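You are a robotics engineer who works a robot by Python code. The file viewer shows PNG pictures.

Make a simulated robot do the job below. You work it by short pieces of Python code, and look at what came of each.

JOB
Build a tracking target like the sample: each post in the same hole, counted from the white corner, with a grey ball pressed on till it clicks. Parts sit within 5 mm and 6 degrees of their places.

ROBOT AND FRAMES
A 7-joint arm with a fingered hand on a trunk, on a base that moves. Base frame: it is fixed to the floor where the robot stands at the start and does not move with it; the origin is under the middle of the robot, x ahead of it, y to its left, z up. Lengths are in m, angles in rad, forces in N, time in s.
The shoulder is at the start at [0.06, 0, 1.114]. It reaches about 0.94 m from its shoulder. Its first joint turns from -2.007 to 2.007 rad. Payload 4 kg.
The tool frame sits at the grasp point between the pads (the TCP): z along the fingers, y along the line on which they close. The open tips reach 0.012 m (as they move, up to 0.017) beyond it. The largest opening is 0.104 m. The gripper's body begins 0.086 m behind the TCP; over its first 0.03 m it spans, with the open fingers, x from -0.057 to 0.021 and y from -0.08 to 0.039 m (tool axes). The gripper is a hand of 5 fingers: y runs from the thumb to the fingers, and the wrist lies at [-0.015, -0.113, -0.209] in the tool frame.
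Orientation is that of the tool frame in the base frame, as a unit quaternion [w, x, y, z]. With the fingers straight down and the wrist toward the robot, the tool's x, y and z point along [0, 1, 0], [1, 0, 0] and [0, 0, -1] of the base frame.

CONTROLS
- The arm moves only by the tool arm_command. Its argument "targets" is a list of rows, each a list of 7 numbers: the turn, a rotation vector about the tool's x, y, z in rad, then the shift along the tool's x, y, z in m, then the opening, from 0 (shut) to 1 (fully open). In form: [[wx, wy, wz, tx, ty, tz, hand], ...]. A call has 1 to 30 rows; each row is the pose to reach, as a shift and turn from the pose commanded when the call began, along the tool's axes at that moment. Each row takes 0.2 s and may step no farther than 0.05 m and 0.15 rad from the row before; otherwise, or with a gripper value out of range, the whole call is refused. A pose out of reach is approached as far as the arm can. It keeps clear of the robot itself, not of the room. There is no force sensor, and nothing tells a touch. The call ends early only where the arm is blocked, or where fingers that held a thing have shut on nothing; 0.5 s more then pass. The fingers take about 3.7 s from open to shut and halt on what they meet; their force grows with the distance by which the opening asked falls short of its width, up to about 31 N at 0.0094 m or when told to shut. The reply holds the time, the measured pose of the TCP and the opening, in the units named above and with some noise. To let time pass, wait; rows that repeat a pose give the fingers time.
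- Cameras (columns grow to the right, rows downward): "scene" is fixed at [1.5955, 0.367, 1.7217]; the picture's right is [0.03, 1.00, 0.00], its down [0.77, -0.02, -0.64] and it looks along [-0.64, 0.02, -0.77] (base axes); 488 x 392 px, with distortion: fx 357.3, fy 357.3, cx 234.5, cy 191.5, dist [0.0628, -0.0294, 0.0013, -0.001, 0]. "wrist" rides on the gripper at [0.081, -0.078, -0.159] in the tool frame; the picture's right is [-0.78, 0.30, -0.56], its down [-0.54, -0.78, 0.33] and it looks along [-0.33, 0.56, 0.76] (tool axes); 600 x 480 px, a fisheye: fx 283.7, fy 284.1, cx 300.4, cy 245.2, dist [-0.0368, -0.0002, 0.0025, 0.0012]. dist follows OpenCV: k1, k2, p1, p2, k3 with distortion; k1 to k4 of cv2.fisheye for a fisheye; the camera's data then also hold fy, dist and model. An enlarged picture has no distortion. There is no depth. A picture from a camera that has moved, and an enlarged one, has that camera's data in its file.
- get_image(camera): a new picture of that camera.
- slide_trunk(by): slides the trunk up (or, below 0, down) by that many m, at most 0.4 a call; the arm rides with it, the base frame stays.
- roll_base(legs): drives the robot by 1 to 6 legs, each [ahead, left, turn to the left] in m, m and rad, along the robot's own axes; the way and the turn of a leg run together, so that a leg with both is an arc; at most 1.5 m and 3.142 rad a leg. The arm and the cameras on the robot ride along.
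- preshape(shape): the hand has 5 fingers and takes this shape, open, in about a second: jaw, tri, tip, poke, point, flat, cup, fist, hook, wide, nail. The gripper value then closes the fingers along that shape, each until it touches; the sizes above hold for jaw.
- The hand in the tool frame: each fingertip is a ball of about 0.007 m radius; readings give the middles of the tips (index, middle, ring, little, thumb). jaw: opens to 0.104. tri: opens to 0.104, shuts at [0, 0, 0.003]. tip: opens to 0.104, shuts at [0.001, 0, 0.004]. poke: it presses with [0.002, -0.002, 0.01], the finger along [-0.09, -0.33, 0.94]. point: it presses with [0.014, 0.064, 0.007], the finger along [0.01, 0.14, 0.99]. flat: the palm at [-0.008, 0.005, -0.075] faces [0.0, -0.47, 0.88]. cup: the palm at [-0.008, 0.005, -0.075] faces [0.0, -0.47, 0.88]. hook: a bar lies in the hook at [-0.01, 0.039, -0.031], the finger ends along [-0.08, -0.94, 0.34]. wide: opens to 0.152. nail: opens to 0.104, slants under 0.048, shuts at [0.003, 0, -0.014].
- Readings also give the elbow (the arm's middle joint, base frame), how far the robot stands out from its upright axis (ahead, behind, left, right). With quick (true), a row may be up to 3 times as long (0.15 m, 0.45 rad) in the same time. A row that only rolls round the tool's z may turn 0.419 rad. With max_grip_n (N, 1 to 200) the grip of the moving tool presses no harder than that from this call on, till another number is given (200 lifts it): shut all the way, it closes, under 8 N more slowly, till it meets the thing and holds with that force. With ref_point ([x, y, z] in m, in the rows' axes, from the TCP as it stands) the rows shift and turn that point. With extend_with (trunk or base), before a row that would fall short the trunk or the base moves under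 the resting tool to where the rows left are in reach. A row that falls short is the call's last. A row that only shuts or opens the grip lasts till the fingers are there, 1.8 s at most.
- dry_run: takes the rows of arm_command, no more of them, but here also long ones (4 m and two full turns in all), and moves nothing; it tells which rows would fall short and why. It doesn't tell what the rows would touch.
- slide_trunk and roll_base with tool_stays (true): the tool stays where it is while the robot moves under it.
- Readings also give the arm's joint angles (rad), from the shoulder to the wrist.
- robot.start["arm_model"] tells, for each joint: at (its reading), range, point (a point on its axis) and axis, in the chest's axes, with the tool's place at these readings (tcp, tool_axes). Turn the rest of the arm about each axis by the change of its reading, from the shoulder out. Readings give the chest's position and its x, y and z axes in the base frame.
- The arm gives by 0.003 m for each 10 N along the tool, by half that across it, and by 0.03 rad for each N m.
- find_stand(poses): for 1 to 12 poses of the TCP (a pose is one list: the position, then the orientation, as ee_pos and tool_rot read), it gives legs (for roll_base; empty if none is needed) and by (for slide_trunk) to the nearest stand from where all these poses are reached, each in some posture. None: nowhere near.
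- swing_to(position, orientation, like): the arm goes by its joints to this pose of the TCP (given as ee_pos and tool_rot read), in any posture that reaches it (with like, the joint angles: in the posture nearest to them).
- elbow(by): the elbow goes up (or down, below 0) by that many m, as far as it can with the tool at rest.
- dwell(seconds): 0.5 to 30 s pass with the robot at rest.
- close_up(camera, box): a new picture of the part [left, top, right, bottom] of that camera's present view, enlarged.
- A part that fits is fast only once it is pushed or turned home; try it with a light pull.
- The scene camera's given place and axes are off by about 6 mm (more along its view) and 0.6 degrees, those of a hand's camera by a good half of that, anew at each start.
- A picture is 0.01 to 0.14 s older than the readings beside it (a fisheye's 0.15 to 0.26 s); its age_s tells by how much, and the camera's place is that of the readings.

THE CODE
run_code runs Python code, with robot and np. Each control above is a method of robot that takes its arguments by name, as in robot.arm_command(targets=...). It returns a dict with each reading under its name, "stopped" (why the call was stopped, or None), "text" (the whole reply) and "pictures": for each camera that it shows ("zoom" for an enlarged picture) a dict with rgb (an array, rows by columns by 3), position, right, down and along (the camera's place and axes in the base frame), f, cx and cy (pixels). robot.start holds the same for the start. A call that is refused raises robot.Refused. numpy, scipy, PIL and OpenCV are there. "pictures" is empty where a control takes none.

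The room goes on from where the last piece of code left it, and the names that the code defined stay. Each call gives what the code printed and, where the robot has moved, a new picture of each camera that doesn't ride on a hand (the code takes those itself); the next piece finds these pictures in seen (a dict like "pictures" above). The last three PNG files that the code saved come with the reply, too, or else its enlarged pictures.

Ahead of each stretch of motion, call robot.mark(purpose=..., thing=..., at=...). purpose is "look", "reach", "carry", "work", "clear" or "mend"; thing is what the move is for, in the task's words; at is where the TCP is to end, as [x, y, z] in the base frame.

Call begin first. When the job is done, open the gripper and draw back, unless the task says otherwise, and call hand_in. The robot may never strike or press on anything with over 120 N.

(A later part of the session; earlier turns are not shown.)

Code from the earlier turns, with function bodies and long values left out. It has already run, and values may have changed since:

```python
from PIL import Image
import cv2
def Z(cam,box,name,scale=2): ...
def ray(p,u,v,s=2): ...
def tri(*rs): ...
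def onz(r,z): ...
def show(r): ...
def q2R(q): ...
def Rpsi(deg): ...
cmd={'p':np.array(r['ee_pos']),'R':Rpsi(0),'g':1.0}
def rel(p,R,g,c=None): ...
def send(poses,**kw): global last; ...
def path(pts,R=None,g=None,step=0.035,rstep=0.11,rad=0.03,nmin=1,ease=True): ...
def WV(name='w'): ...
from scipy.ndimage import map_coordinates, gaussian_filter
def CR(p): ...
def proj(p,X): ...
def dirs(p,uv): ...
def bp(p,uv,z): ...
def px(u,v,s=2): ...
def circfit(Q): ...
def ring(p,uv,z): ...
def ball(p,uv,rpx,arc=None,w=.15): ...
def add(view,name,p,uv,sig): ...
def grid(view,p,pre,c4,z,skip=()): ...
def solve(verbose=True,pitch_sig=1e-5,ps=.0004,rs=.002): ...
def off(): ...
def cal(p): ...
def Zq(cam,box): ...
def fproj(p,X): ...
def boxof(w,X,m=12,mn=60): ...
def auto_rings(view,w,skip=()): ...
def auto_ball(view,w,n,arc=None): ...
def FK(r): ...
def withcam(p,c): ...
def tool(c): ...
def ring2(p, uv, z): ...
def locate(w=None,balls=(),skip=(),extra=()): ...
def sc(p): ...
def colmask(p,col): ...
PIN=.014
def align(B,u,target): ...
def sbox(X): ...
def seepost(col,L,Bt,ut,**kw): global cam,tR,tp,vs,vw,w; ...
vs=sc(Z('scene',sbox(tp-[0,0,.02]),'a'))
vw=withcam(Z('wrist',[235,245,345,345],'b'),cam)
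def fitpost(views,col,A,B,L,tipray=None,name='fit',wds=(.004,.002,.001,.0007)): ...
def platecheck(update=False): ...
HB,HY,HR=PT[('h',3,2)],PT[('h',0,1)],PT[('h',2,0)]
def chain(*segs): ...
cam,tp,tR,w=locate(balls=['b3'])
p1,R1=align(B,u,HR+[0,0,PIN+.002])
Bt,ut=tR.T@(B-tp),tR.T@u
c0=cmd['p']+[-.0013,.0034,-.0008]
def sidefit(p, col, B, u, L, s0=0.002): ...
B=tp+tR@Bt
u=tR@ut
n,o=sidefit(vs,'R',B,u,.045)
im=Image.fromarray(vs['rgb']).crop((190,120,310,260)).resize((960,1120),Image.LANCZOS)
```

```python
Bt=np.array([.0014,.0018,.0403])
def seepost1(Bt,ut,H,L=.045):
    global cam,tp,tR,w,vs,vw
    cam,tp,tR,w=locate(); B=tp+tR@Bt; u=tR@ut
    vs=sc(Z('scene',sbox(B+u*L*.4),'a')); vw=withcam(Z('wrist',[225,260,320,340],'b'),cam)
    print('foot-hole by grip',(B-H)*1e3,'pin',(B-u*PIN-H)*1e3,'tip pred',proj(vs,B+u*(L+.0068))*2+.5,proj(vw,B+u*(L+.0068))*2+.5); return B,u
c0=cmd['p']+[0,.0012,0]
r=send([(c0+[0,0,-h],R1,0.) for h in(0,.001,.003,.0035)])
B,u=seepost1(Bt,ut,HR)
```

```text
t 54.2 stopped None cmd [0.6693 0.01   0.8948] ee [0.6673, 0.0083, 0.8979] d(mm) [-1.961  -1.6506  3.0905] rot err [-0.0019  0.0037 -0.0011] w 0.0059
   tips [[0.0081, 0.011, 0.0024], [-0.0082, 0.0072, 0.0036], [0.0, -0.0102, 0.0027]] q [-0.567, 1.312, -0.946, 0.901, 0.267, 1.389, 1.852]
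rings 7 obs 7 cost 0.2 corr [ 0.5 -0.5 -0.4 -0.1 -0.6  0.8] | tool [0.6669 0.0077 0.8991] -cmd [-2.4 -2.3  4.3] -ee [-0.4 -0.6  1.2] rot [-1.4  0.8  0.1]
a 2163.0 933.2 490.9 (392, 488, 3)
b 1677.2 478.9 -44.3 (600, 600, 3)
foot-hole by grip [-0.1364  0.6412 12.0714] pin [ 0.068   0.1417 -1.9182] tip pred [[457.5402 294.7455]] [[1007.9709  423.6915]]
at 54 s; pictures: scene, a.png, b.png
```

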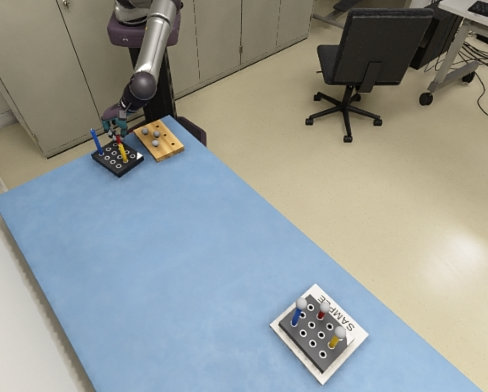

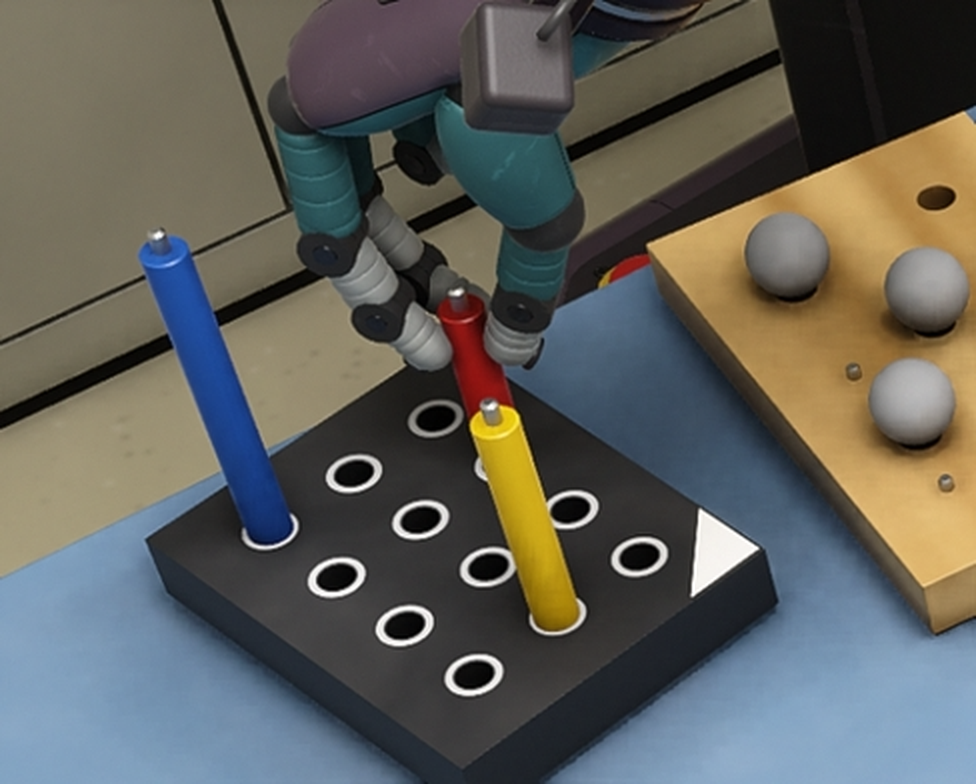

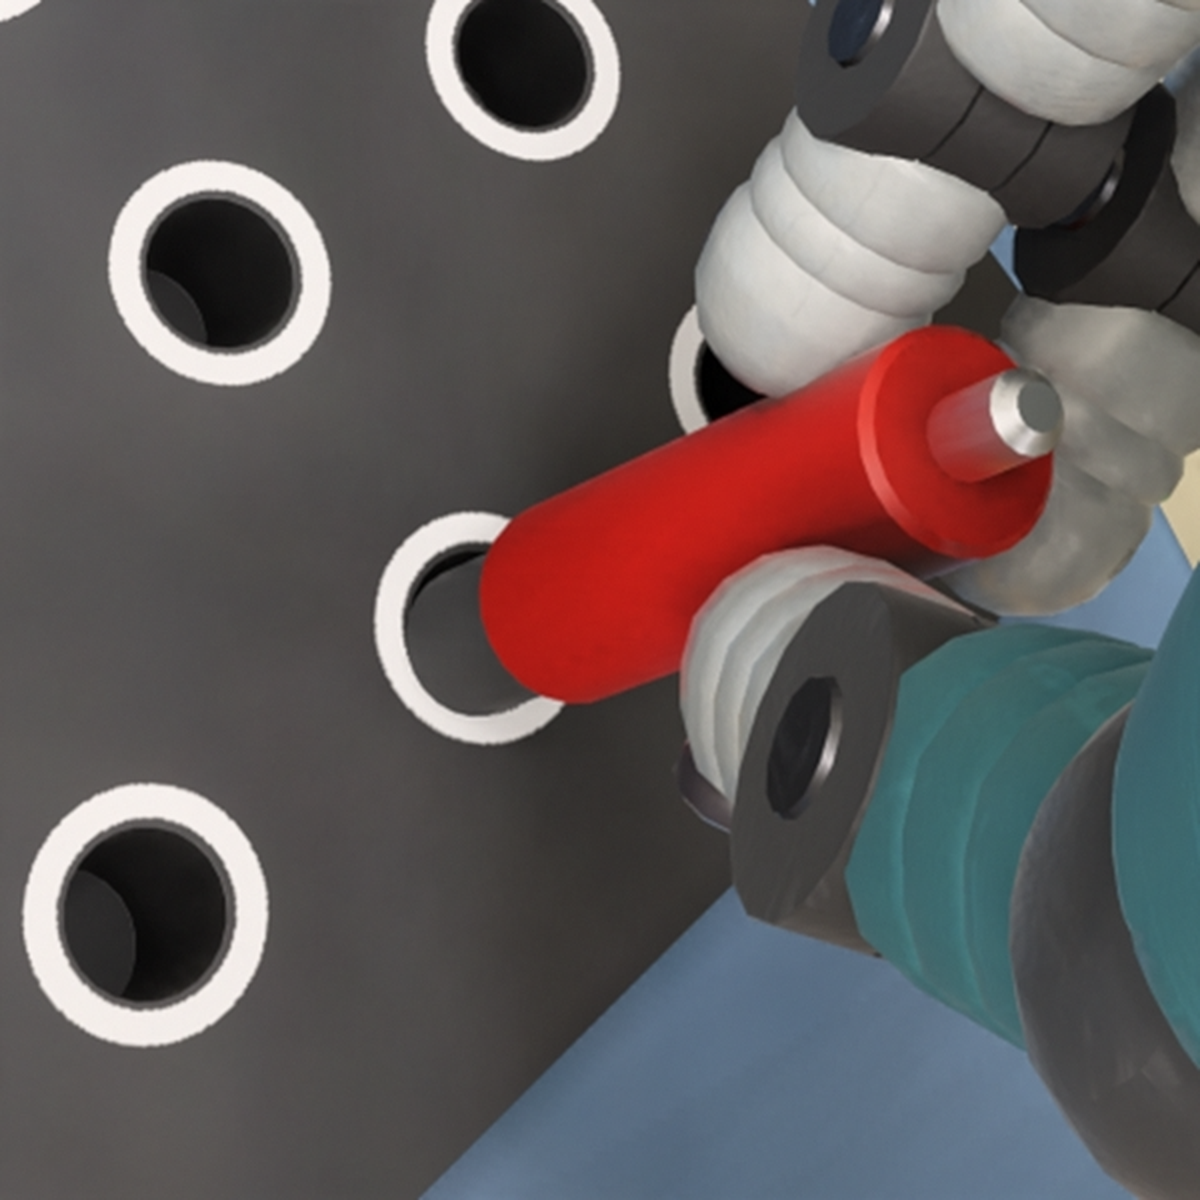

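```python
c0=cmd['p'].copy(); s=np.array([.0013,-.002,0])
robot.mark(purpose='work',thing='red post',at=(tp+s-[0,0,.013]).tolist())
r=send([(c0+s*k+[0,0,-h],R1,0.) for k,h in((.5,.001),(.9,.004),(1,.008),(1,.0115),(1,.014),(1,.015))])
B,u=seepost1(Bt,ut,HR); print('seated tip at',proj(vs,HR+[0,0,.0518])*2+.5,proj(vw,HR+[0,0,.0518])*2+.5)
```

```text
t 56.1 stopped None cmd [0.6706 0.008  0.8798] ee [0.6683, 0.0058, 0.8822] d(mm) [-2.261  -2.1506  2.3905] rot err [-0.0002  0.0014 -0.0011] w 0.0065
   tips [[0.0084, 0.0118, 0.0038], [-0.0082, 0.0071, 0.0024], [0.0, -0.0102, 0.0027]] q [-0.557, 1.339, -0.937, 0.894, 0.274, 1.372, 1.862]
rings 7 obs 7 cost 0.7 corr [ 0.6 -0.2 -1.2  1.4 -0.7  2. ] | tool [0.6684 0.0051 0.8836] -cmd [-2.2 -2.8  3.8] -ee [ 0.1 -0.7  1.4] rot [-1.2  1.5  0.2]
a 2163.0 933.2 467.0 (392, 488, 3)
b 1677.2 478.9 -44.3 (600, 600, 3)
foot-hole by grip [ 1.3221 -1.8928 -3.4765] pin [  1.517   -2.3889 -17.4663] tip pred [[460.9996 292.2818]] [[1007.9709  423.6915]]
seated tip at [[458.5322 281.5049]] [[1054.1411  410.566 ]]
at 56 s; pictures: scene, a.png, b.png
```

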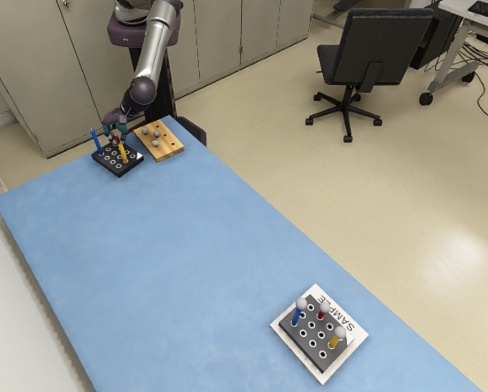

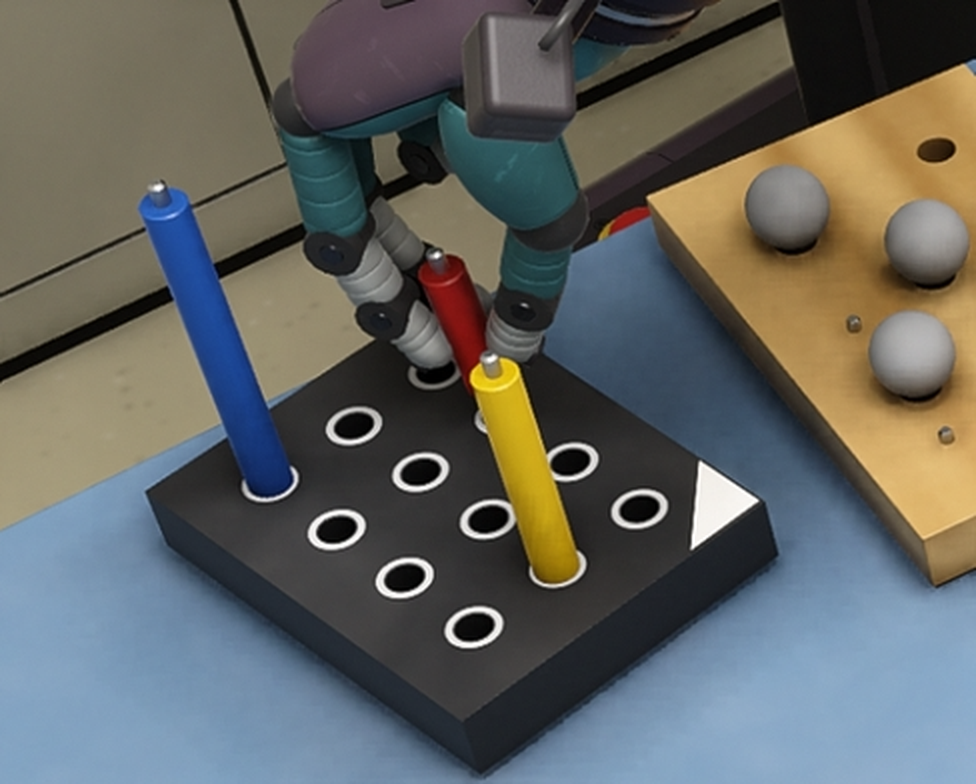

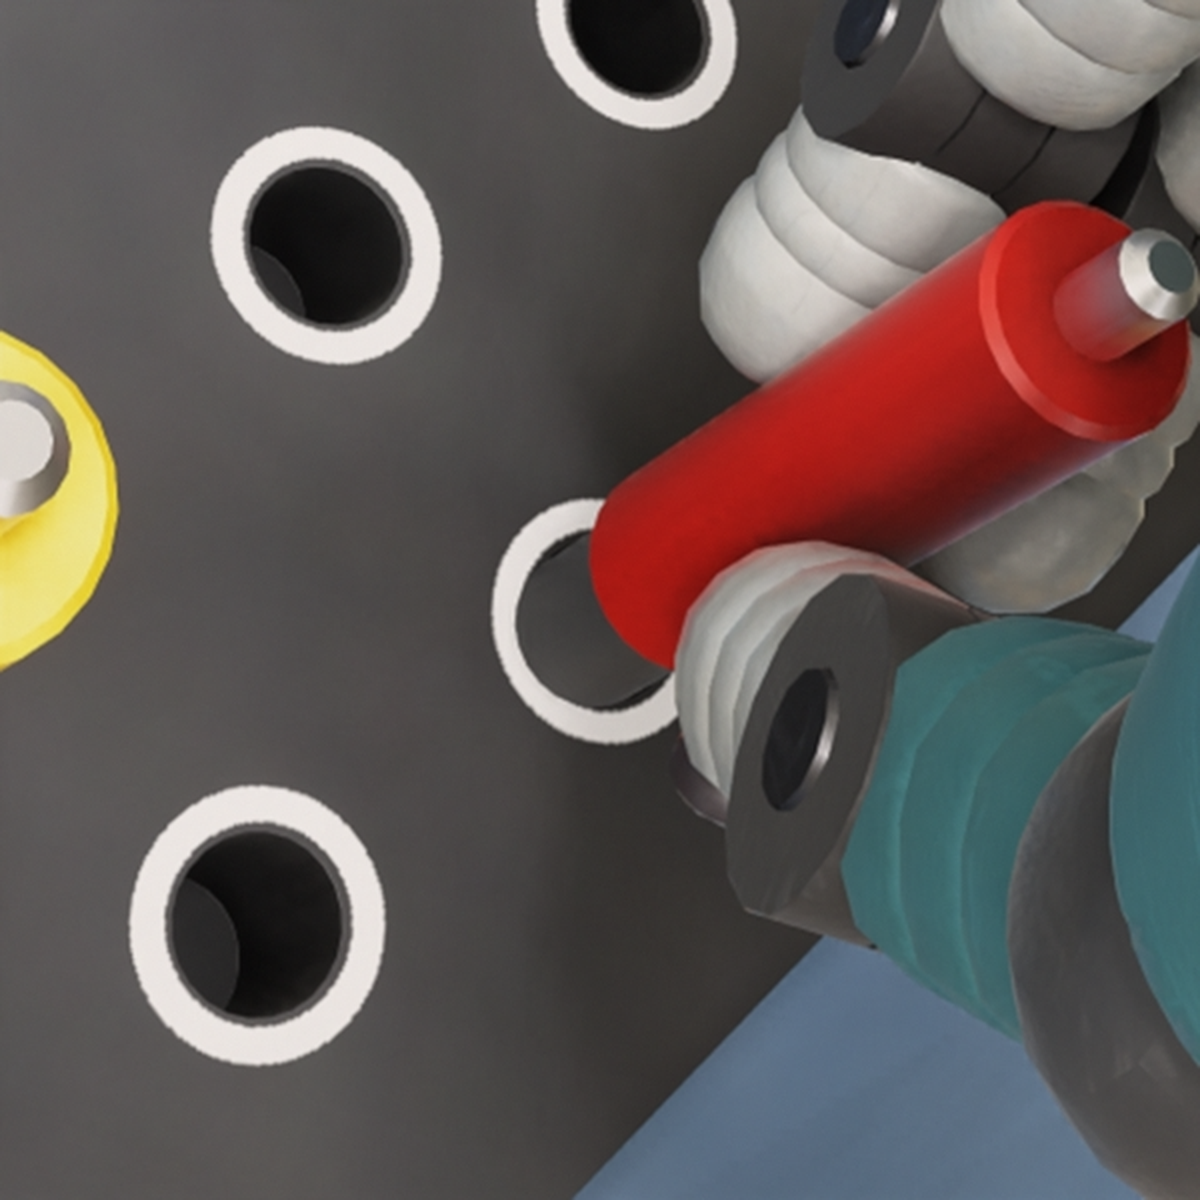

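```python
A,e=tri(ray(vs,435,253),ray(vw,1172,265)); print('tip',(A-HR)*1e3,e)
u0=(A-HR)/np.linalg.norm(A-HR)
B,u=fitpost([vs,vw],'R',A,A-u0*.0518,.045,ray(vs,435,253),wds=(.002,.001,.0007)); print('pin end',(B-u*PIN-HR)*1e3,'in tool',tR.T@(B-tp),tR.T@u)
def topview(p,C,half=.011,n=880,name='top'):
    t=np.linspace(-half,half,n); Y,X=np.meshgrid(t,t); q=proj(p,np.c_[C[0]+X.ravel(),C[1]+Y.ravel(),np.full(n*n,C[2])])
    im=cv2.remap(p['rgb'],np.float32(q[:,0].reshape(n,n)),np.float32(q[:,1].reshape(n,n)),cv2.INTER_CUBIC)
    im=np.ascontiguousarray((255*(im/255.)**.55).astype(np.uint8))
    cv2.circle(im,(n//2,n//2),int(.005/half*n/2),(0,255,0),1); cv2.circle(im,(n//2,n//2),int(.008/half*n/2),(0,255,255),1); Image.fromarray(im).save(name+'.png')
topview(vw,HR)
```

```text
tip [ 1.9233 -3.4594 64.4612] [0.36, 0.36]
post foot [0.6699 0.0033 0.8601] axis [ 0.0241 -0.0615  0.9978] tilt deg 3.8 inliers [(42, 58), (81, 87)] dr [-0.0985 -0.053 ]
pin end [ 0.8898  0.7933 -0.7852] in tool [0.0013 0.0006 0.0236] [ 0.0658  0.0869 -0.994 ]
at 56 s; pictures: fit0.png, fit1.png, top.png
```

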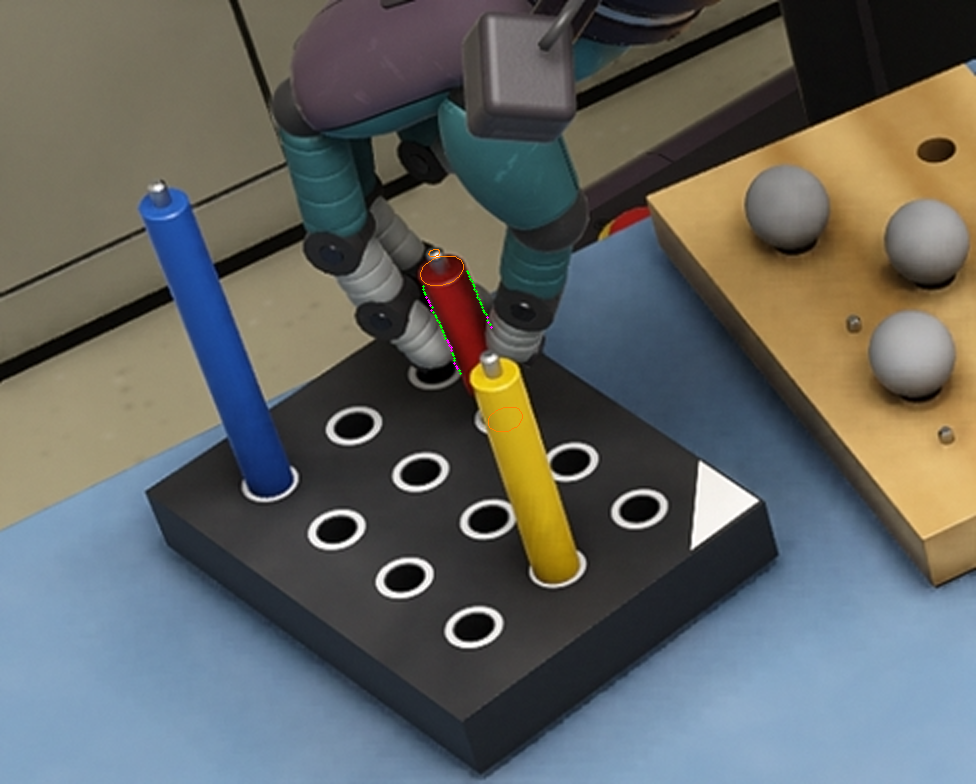

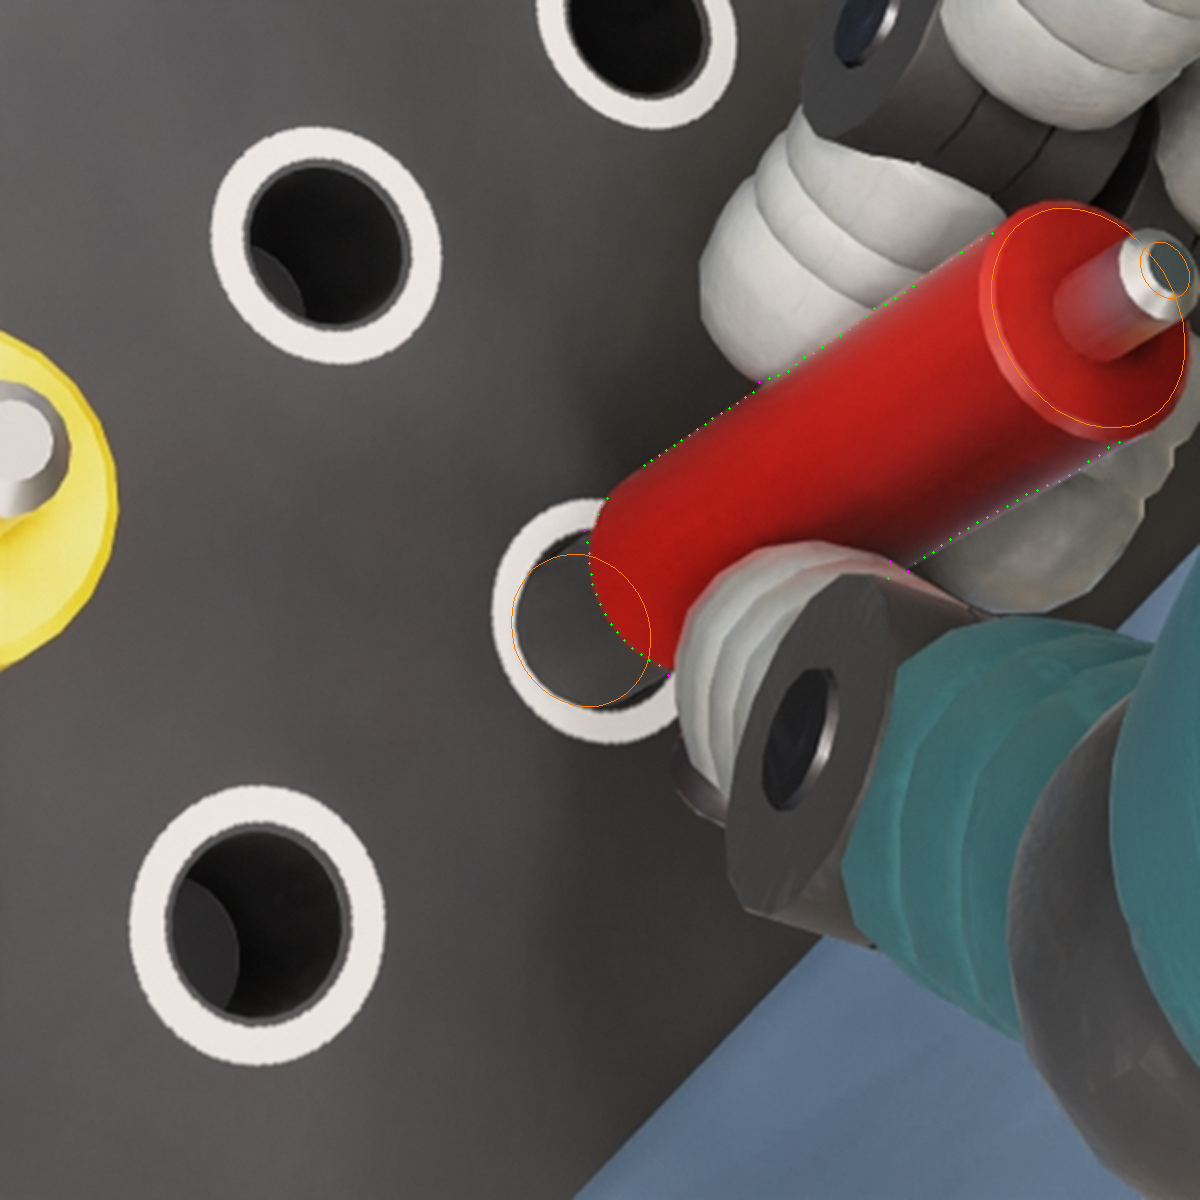

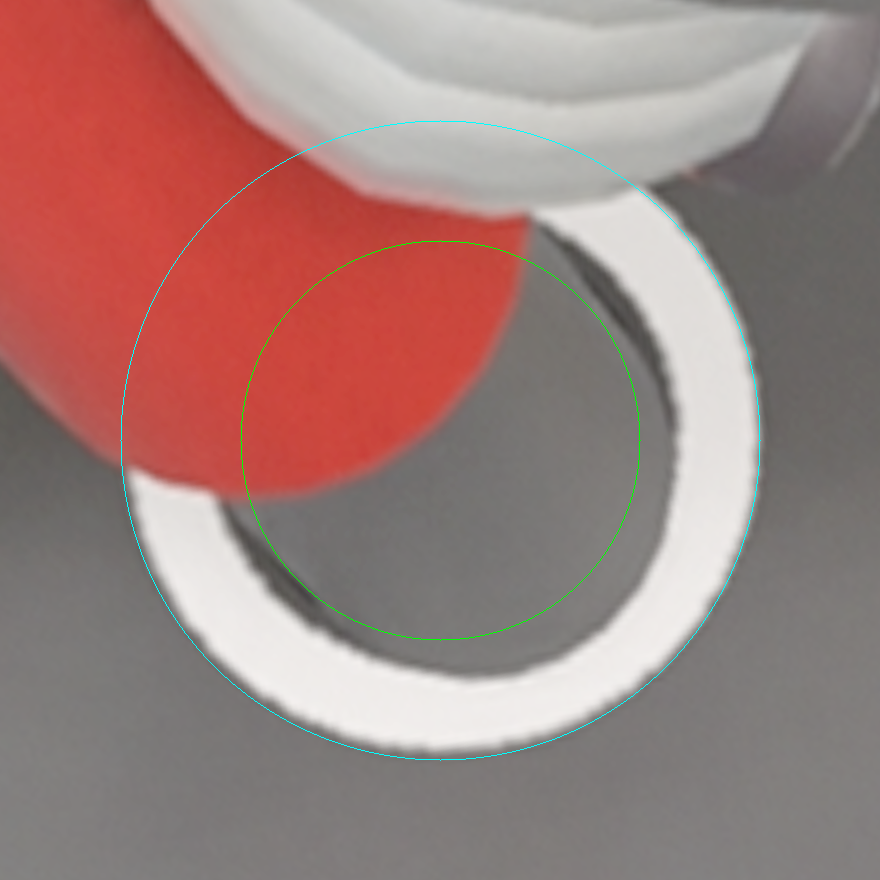

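```python
B=HR+[.001,.00095,-.0002]+u*PIN
Bt,ut=tR.T@(B-tp),tR.T@u
p1,R1n=align(B,u,HR+[0,0,PIN+.0016])
robot.mark(purpose='mend',thing='red post',at=(HR+[0,0,.0235]).tolist())
r=send([(cmd['p']+[0,0,.0022],R1,0.),(p1+[0,0,.0004],R1n,0.),(p1+[0,0,.0001],R1n,0.),(p1,R1n,0.)]); R1=R1n
def seeR():
    global cam,tp,tR,w,vs,vw
    cam,tp,tR,w=locate(); B=tp+tR@Bt; u=tR@ut
    vs=sc(Z('scene',sbox(B+u*.02),'a')); vw=withcam(Z('wrist',[240,255,335,335],'b'),cam); topview(vw,HR)
    print('pin by grip',(B-u*PIN-HR)*1e3,'tip pred',proj(vs,B+u*.0518)*2+.5,proj(vw,B+u*.0518)*2+.5); return B,u
B,u=seeR()
```

```text
t 57.1 stopped None cmd [0.6687 0.0093 0.8814] ee [0.6667, 0.0081, 0.8831] d(mm) [-1.974  -1.1683  1.6536] rot err [ 0.0014 -0.0008  0.0006] w 0.0061
   tips [[0.0078, 0.0121, 0.0038], [-0.0082, 0.0071, 0.0024], [-0.0005, -0.0104, 0.0033]] q [-0.597, 1.351, -0.963, 0.916, 0.251, 1.356, 1.904]
rings 7 obs 7 cost 1.3 corr [ 0.1  0.6 -0.7  4.1  0.5  2.2] | tool [0.6667 0.0073 0.8847] -cmd [-2.  -2.   3.2] -ee [ 0.  -0.8  1.6] rot [4.8 0.3 0.9]
a 2163.0 933.2 496.8 (392, 488, 3)
b 1699.8 382.9 -13.9 (600, 600, 3)
pin by grip [0.2522 1.096  1.0328] tip pred [[447.815  301.0993]] [[980.3586 334.257 ]]
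at 57 s; pictures: scene, a.png, b.png, top.png
```

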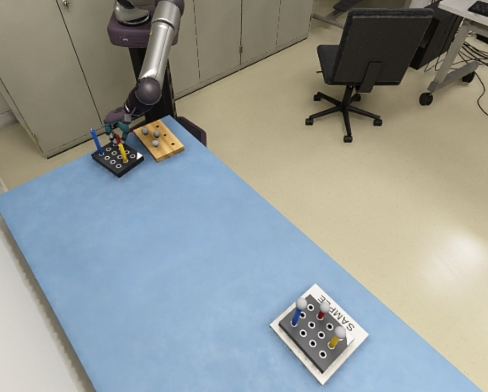

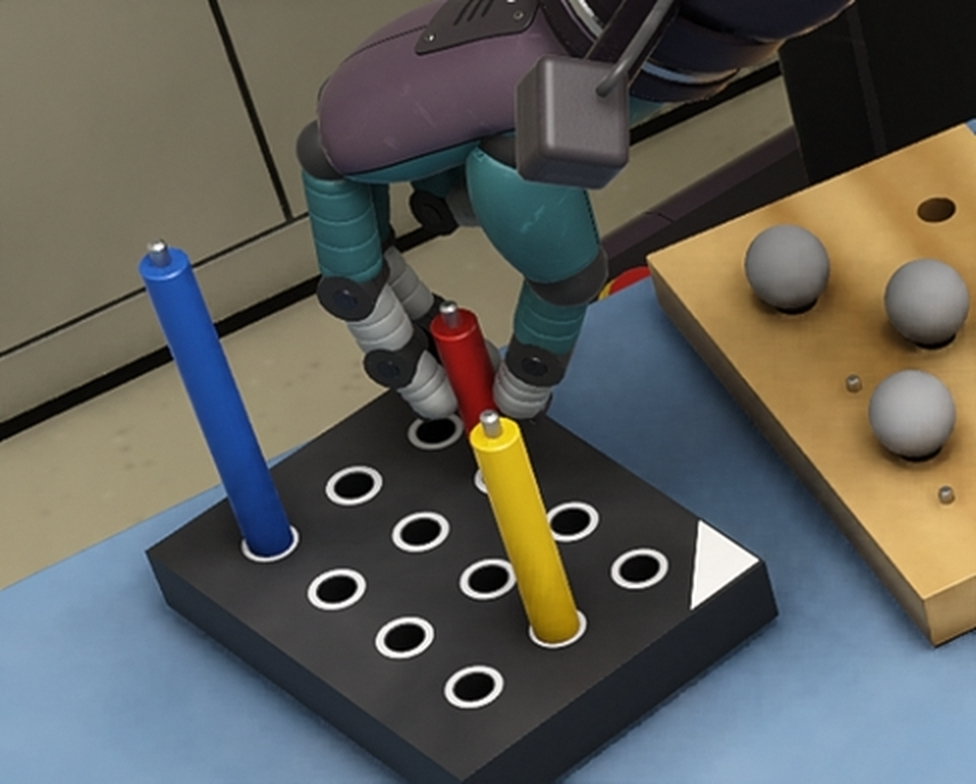

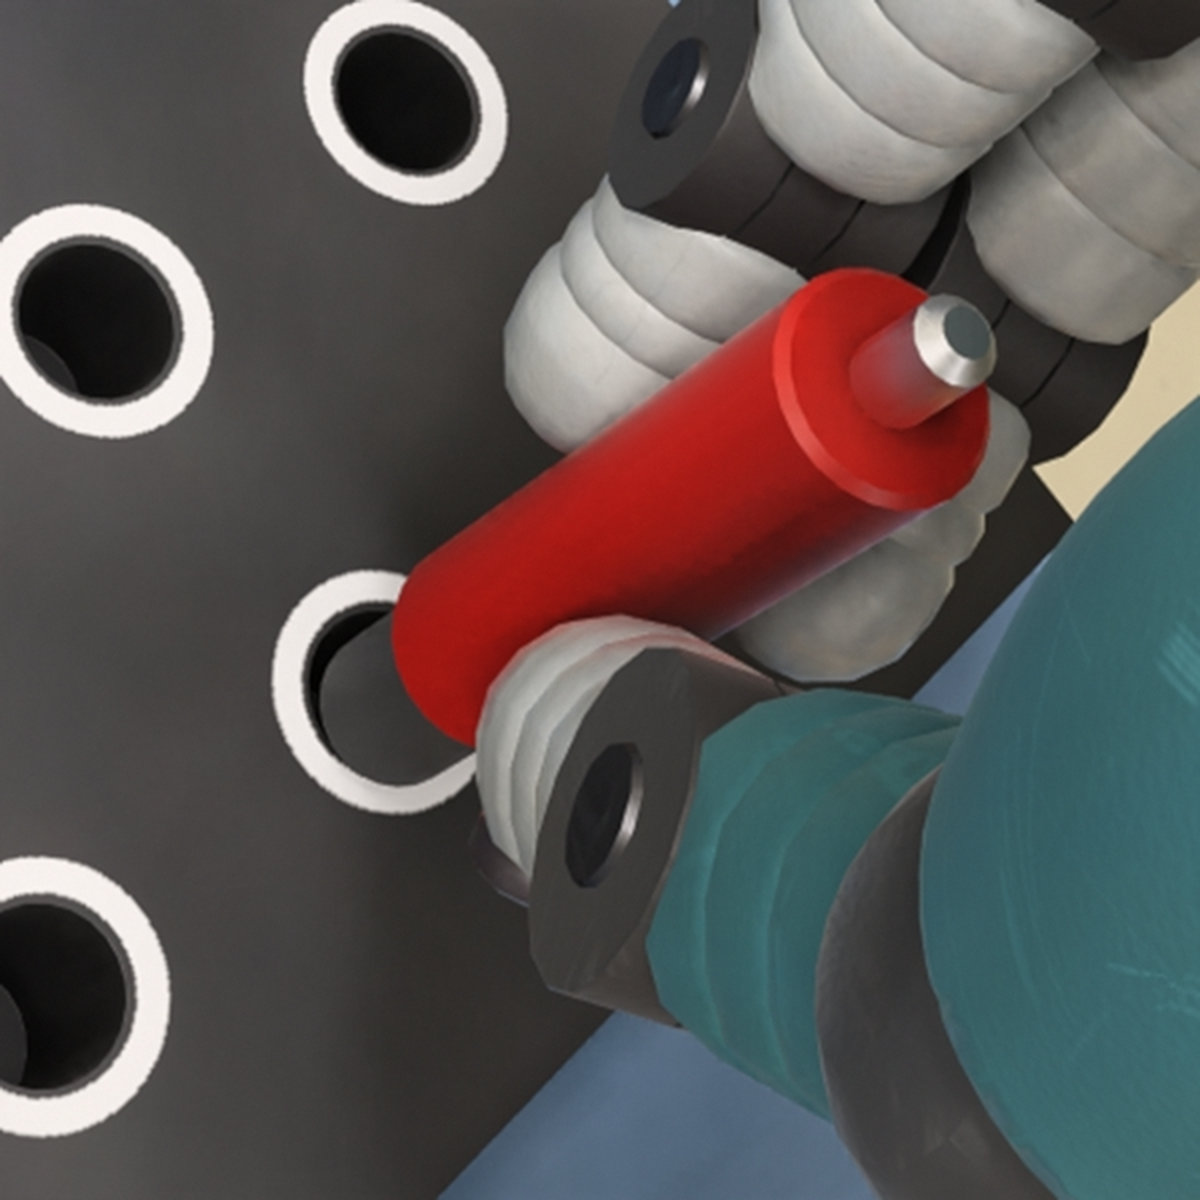

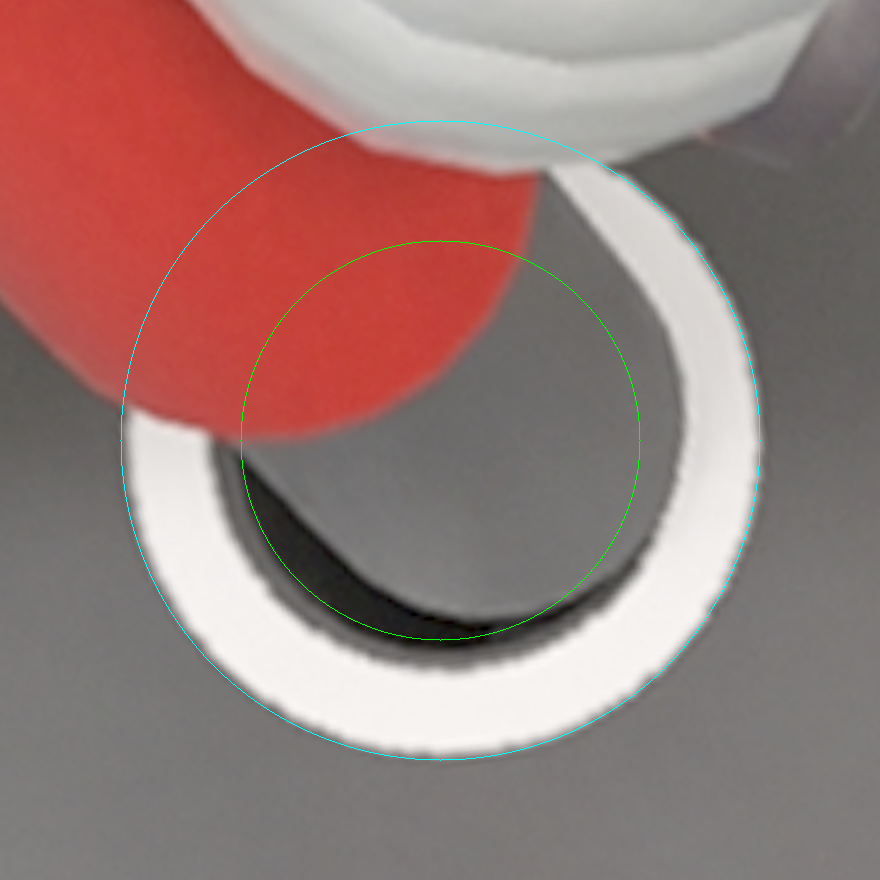

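```python
c0=cmd['p'].copy()
r=send([(c0+[0,-s,-h],R1,0.) for s,h in((.001,.0002),(.0015,.0011),(.0018,.0022),(.0018,.004),(.0018,.0045))])
B,u=seeR()
```

```text
t 58.5 stopped None cmd [0.6687 0.0075 0.8769] ee [0.6671, 0.0052, 0.8786] d(mm) [-1.574  -2.2683  1.6536] rot err [ 0.0014 -0.0008  0.0006] w 0.006
   tips [[0.0078, 0.0121, 0.0038], [-0.0082, 0.0071, 0.0024], [-0.0005, -0.0104, 0.0033]] q [-0.59, 1.358, -0.96, 0.911, 0.251, 1.349, 1.906]
rings 7 obs 7 cost 0.5 corr [-2.1  0.1 -0.1  0.6  0.2 -0.1] | tool [0.6671 0.0041 0.8803] -cmd [-1.6 -3.3  3.3] -ee [-0.  -1.1  1.7] rot [ 2.5 -1.3 -0. ]
a 2163.0 939.1 490.9 (392, 488, 3)
b 1699.8 382.9 -13.9 (600, 600, 3)
pin by grip [ 0.6628 -2.1581 -3.3273] tip pred [[452.0791 302.0064]] [[980.3586 334.257 ]]
at 58 s; pictures: scene, a.png, b.png, top.png
```

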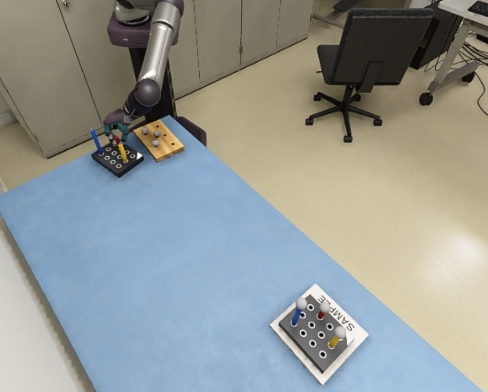

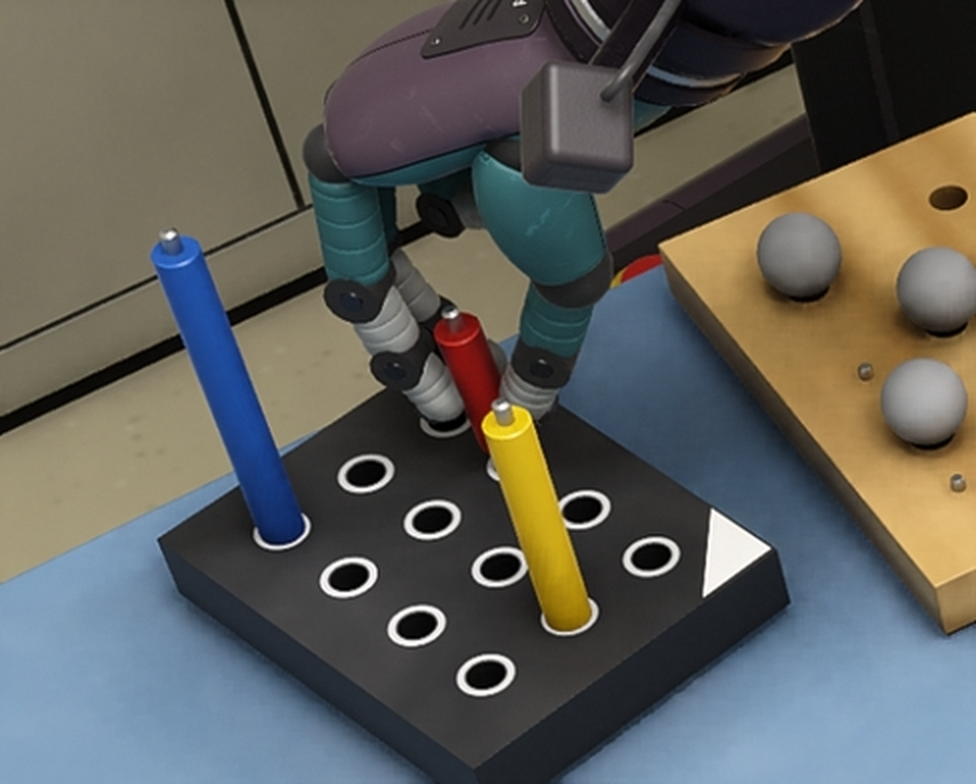

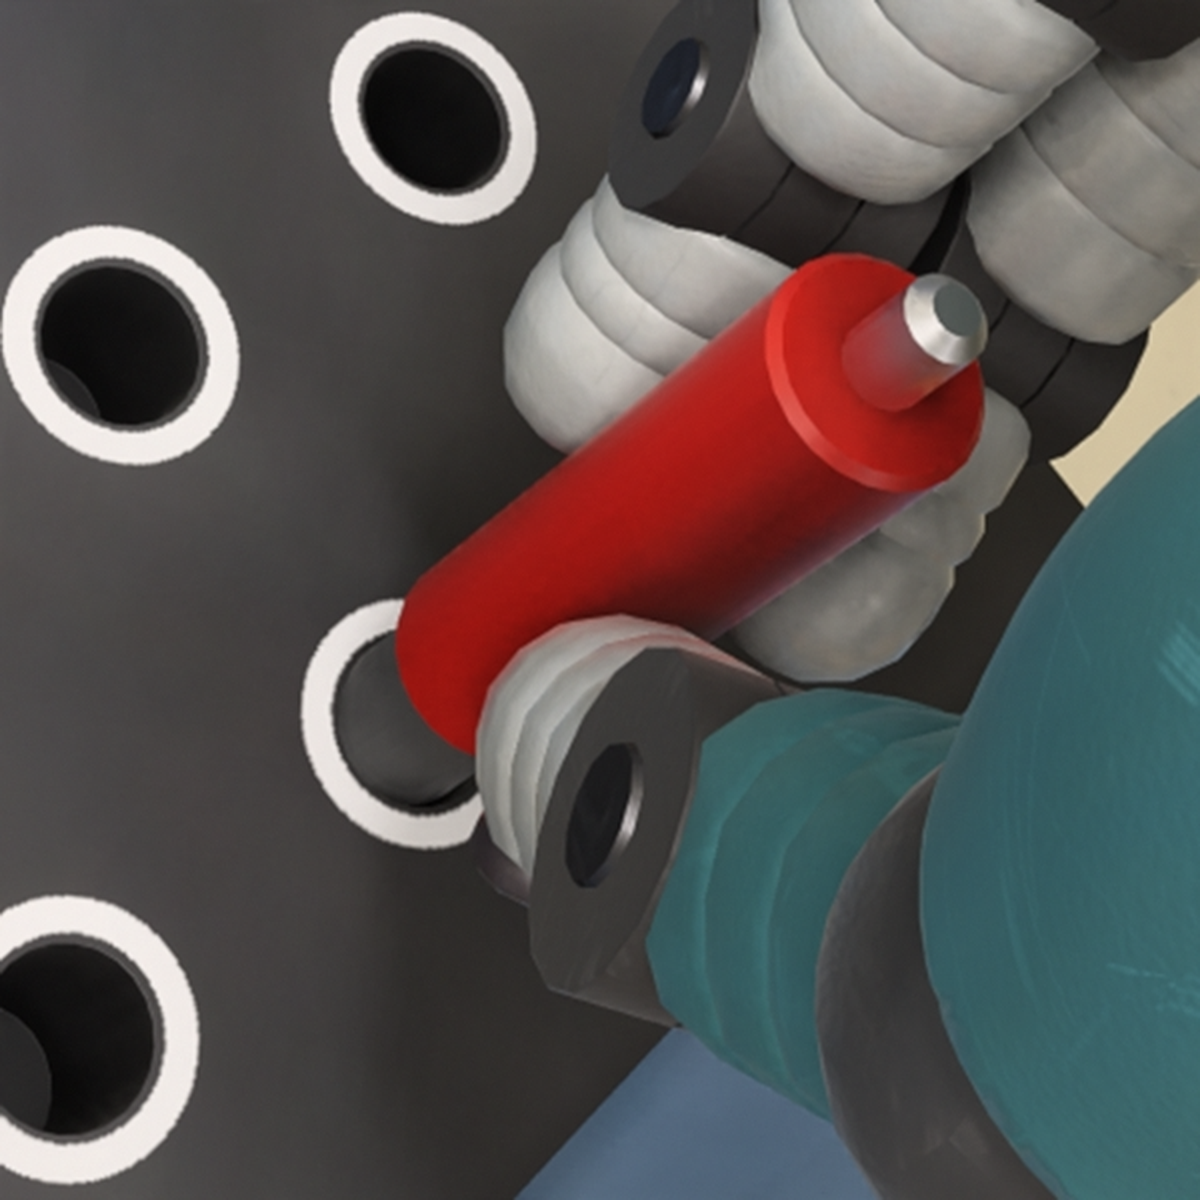

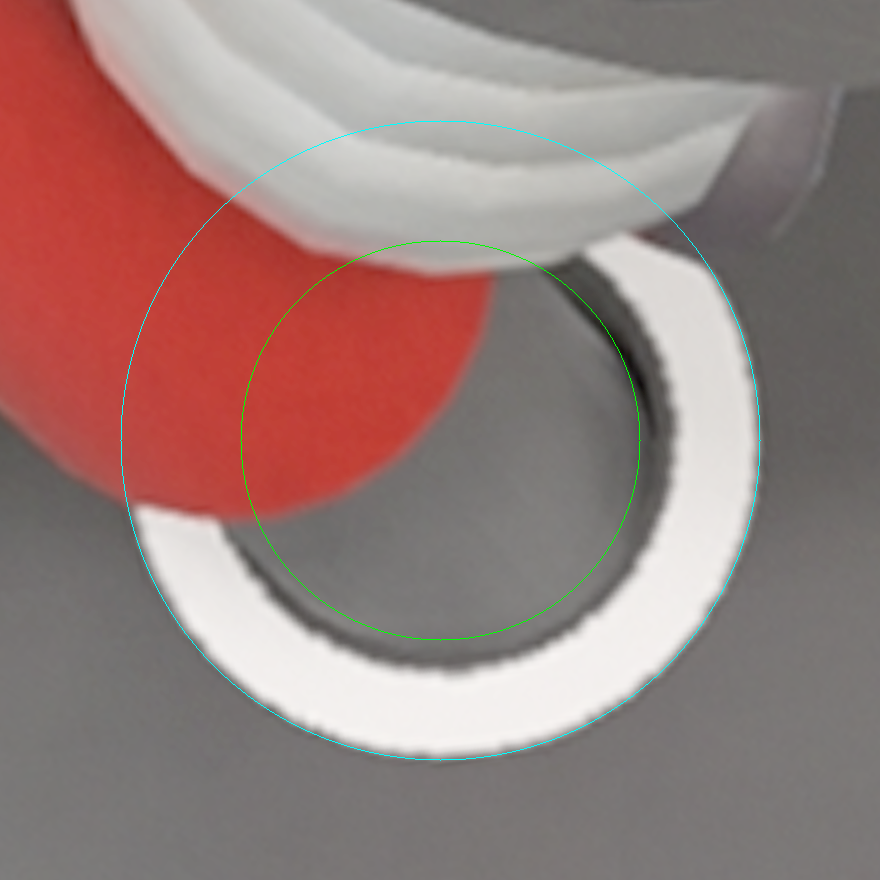

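```python
c0=cmd['p'].copy(); s=np.array([-.001,.0013,0])
robot.mark(purpose='work',thing='red post',at=(tp+s-[0,0,.012]).tolist())
r=send([(c0+s*k+[0,0,-h],R1,0.) for k,h in((.6,.002),(1,.0055),(1,.009),(1,.0118),(1,.0128))])
B,u=seeR(); print('seated tip at',proj(vs,HR+[0,0,.0518])*2+.5,proj(vw,HR+[0,0,.0518])*2+.5)
```

```text
t 59.5 stopped None cmd [0.6677 0.0088 0.8641] ee [0.6679, 0.0081, 0.8672] d(mm) [ 0.226  -0.6683  3.0536] rot err [ 0.0014 -0.0008  0.0006] w 0.006
   tips [[0.0078, 0.0121, 0.0038], [-0.0082, 0.0071, 0.0024], [-0.0005, -0.0104, 0.0033]] q [-0.592, 1.377, -0.953, 0.908, 0.257, 1.34, 1.92]
rings 7 obs 7 cost 0.8 corr [ 0.4 -0.2 -1.3  1.7 -1.4  2.3] | tool [0.6669 0.0061 0.8697] -cmd [-0.8 -2.6  5.5] -ee [-1.  -2.   2.5] rot [ 2.2 -0.  -1.2]
a 2163.0 933.2 479.0 (392, 488, 3)
b 1699.8 382.9 -13.9 (600, 600, 3)
pin by grip [  0.448   -0.1871 -13.9601] tip pred [[456.8221 306.2576]] [[980.3586 334.257 ]]
seated tip at [[458.5322 305.5049]] [[985.6434 343.8707]]
at 60 s; pictures: scene, a.png, b.png, top.png
```

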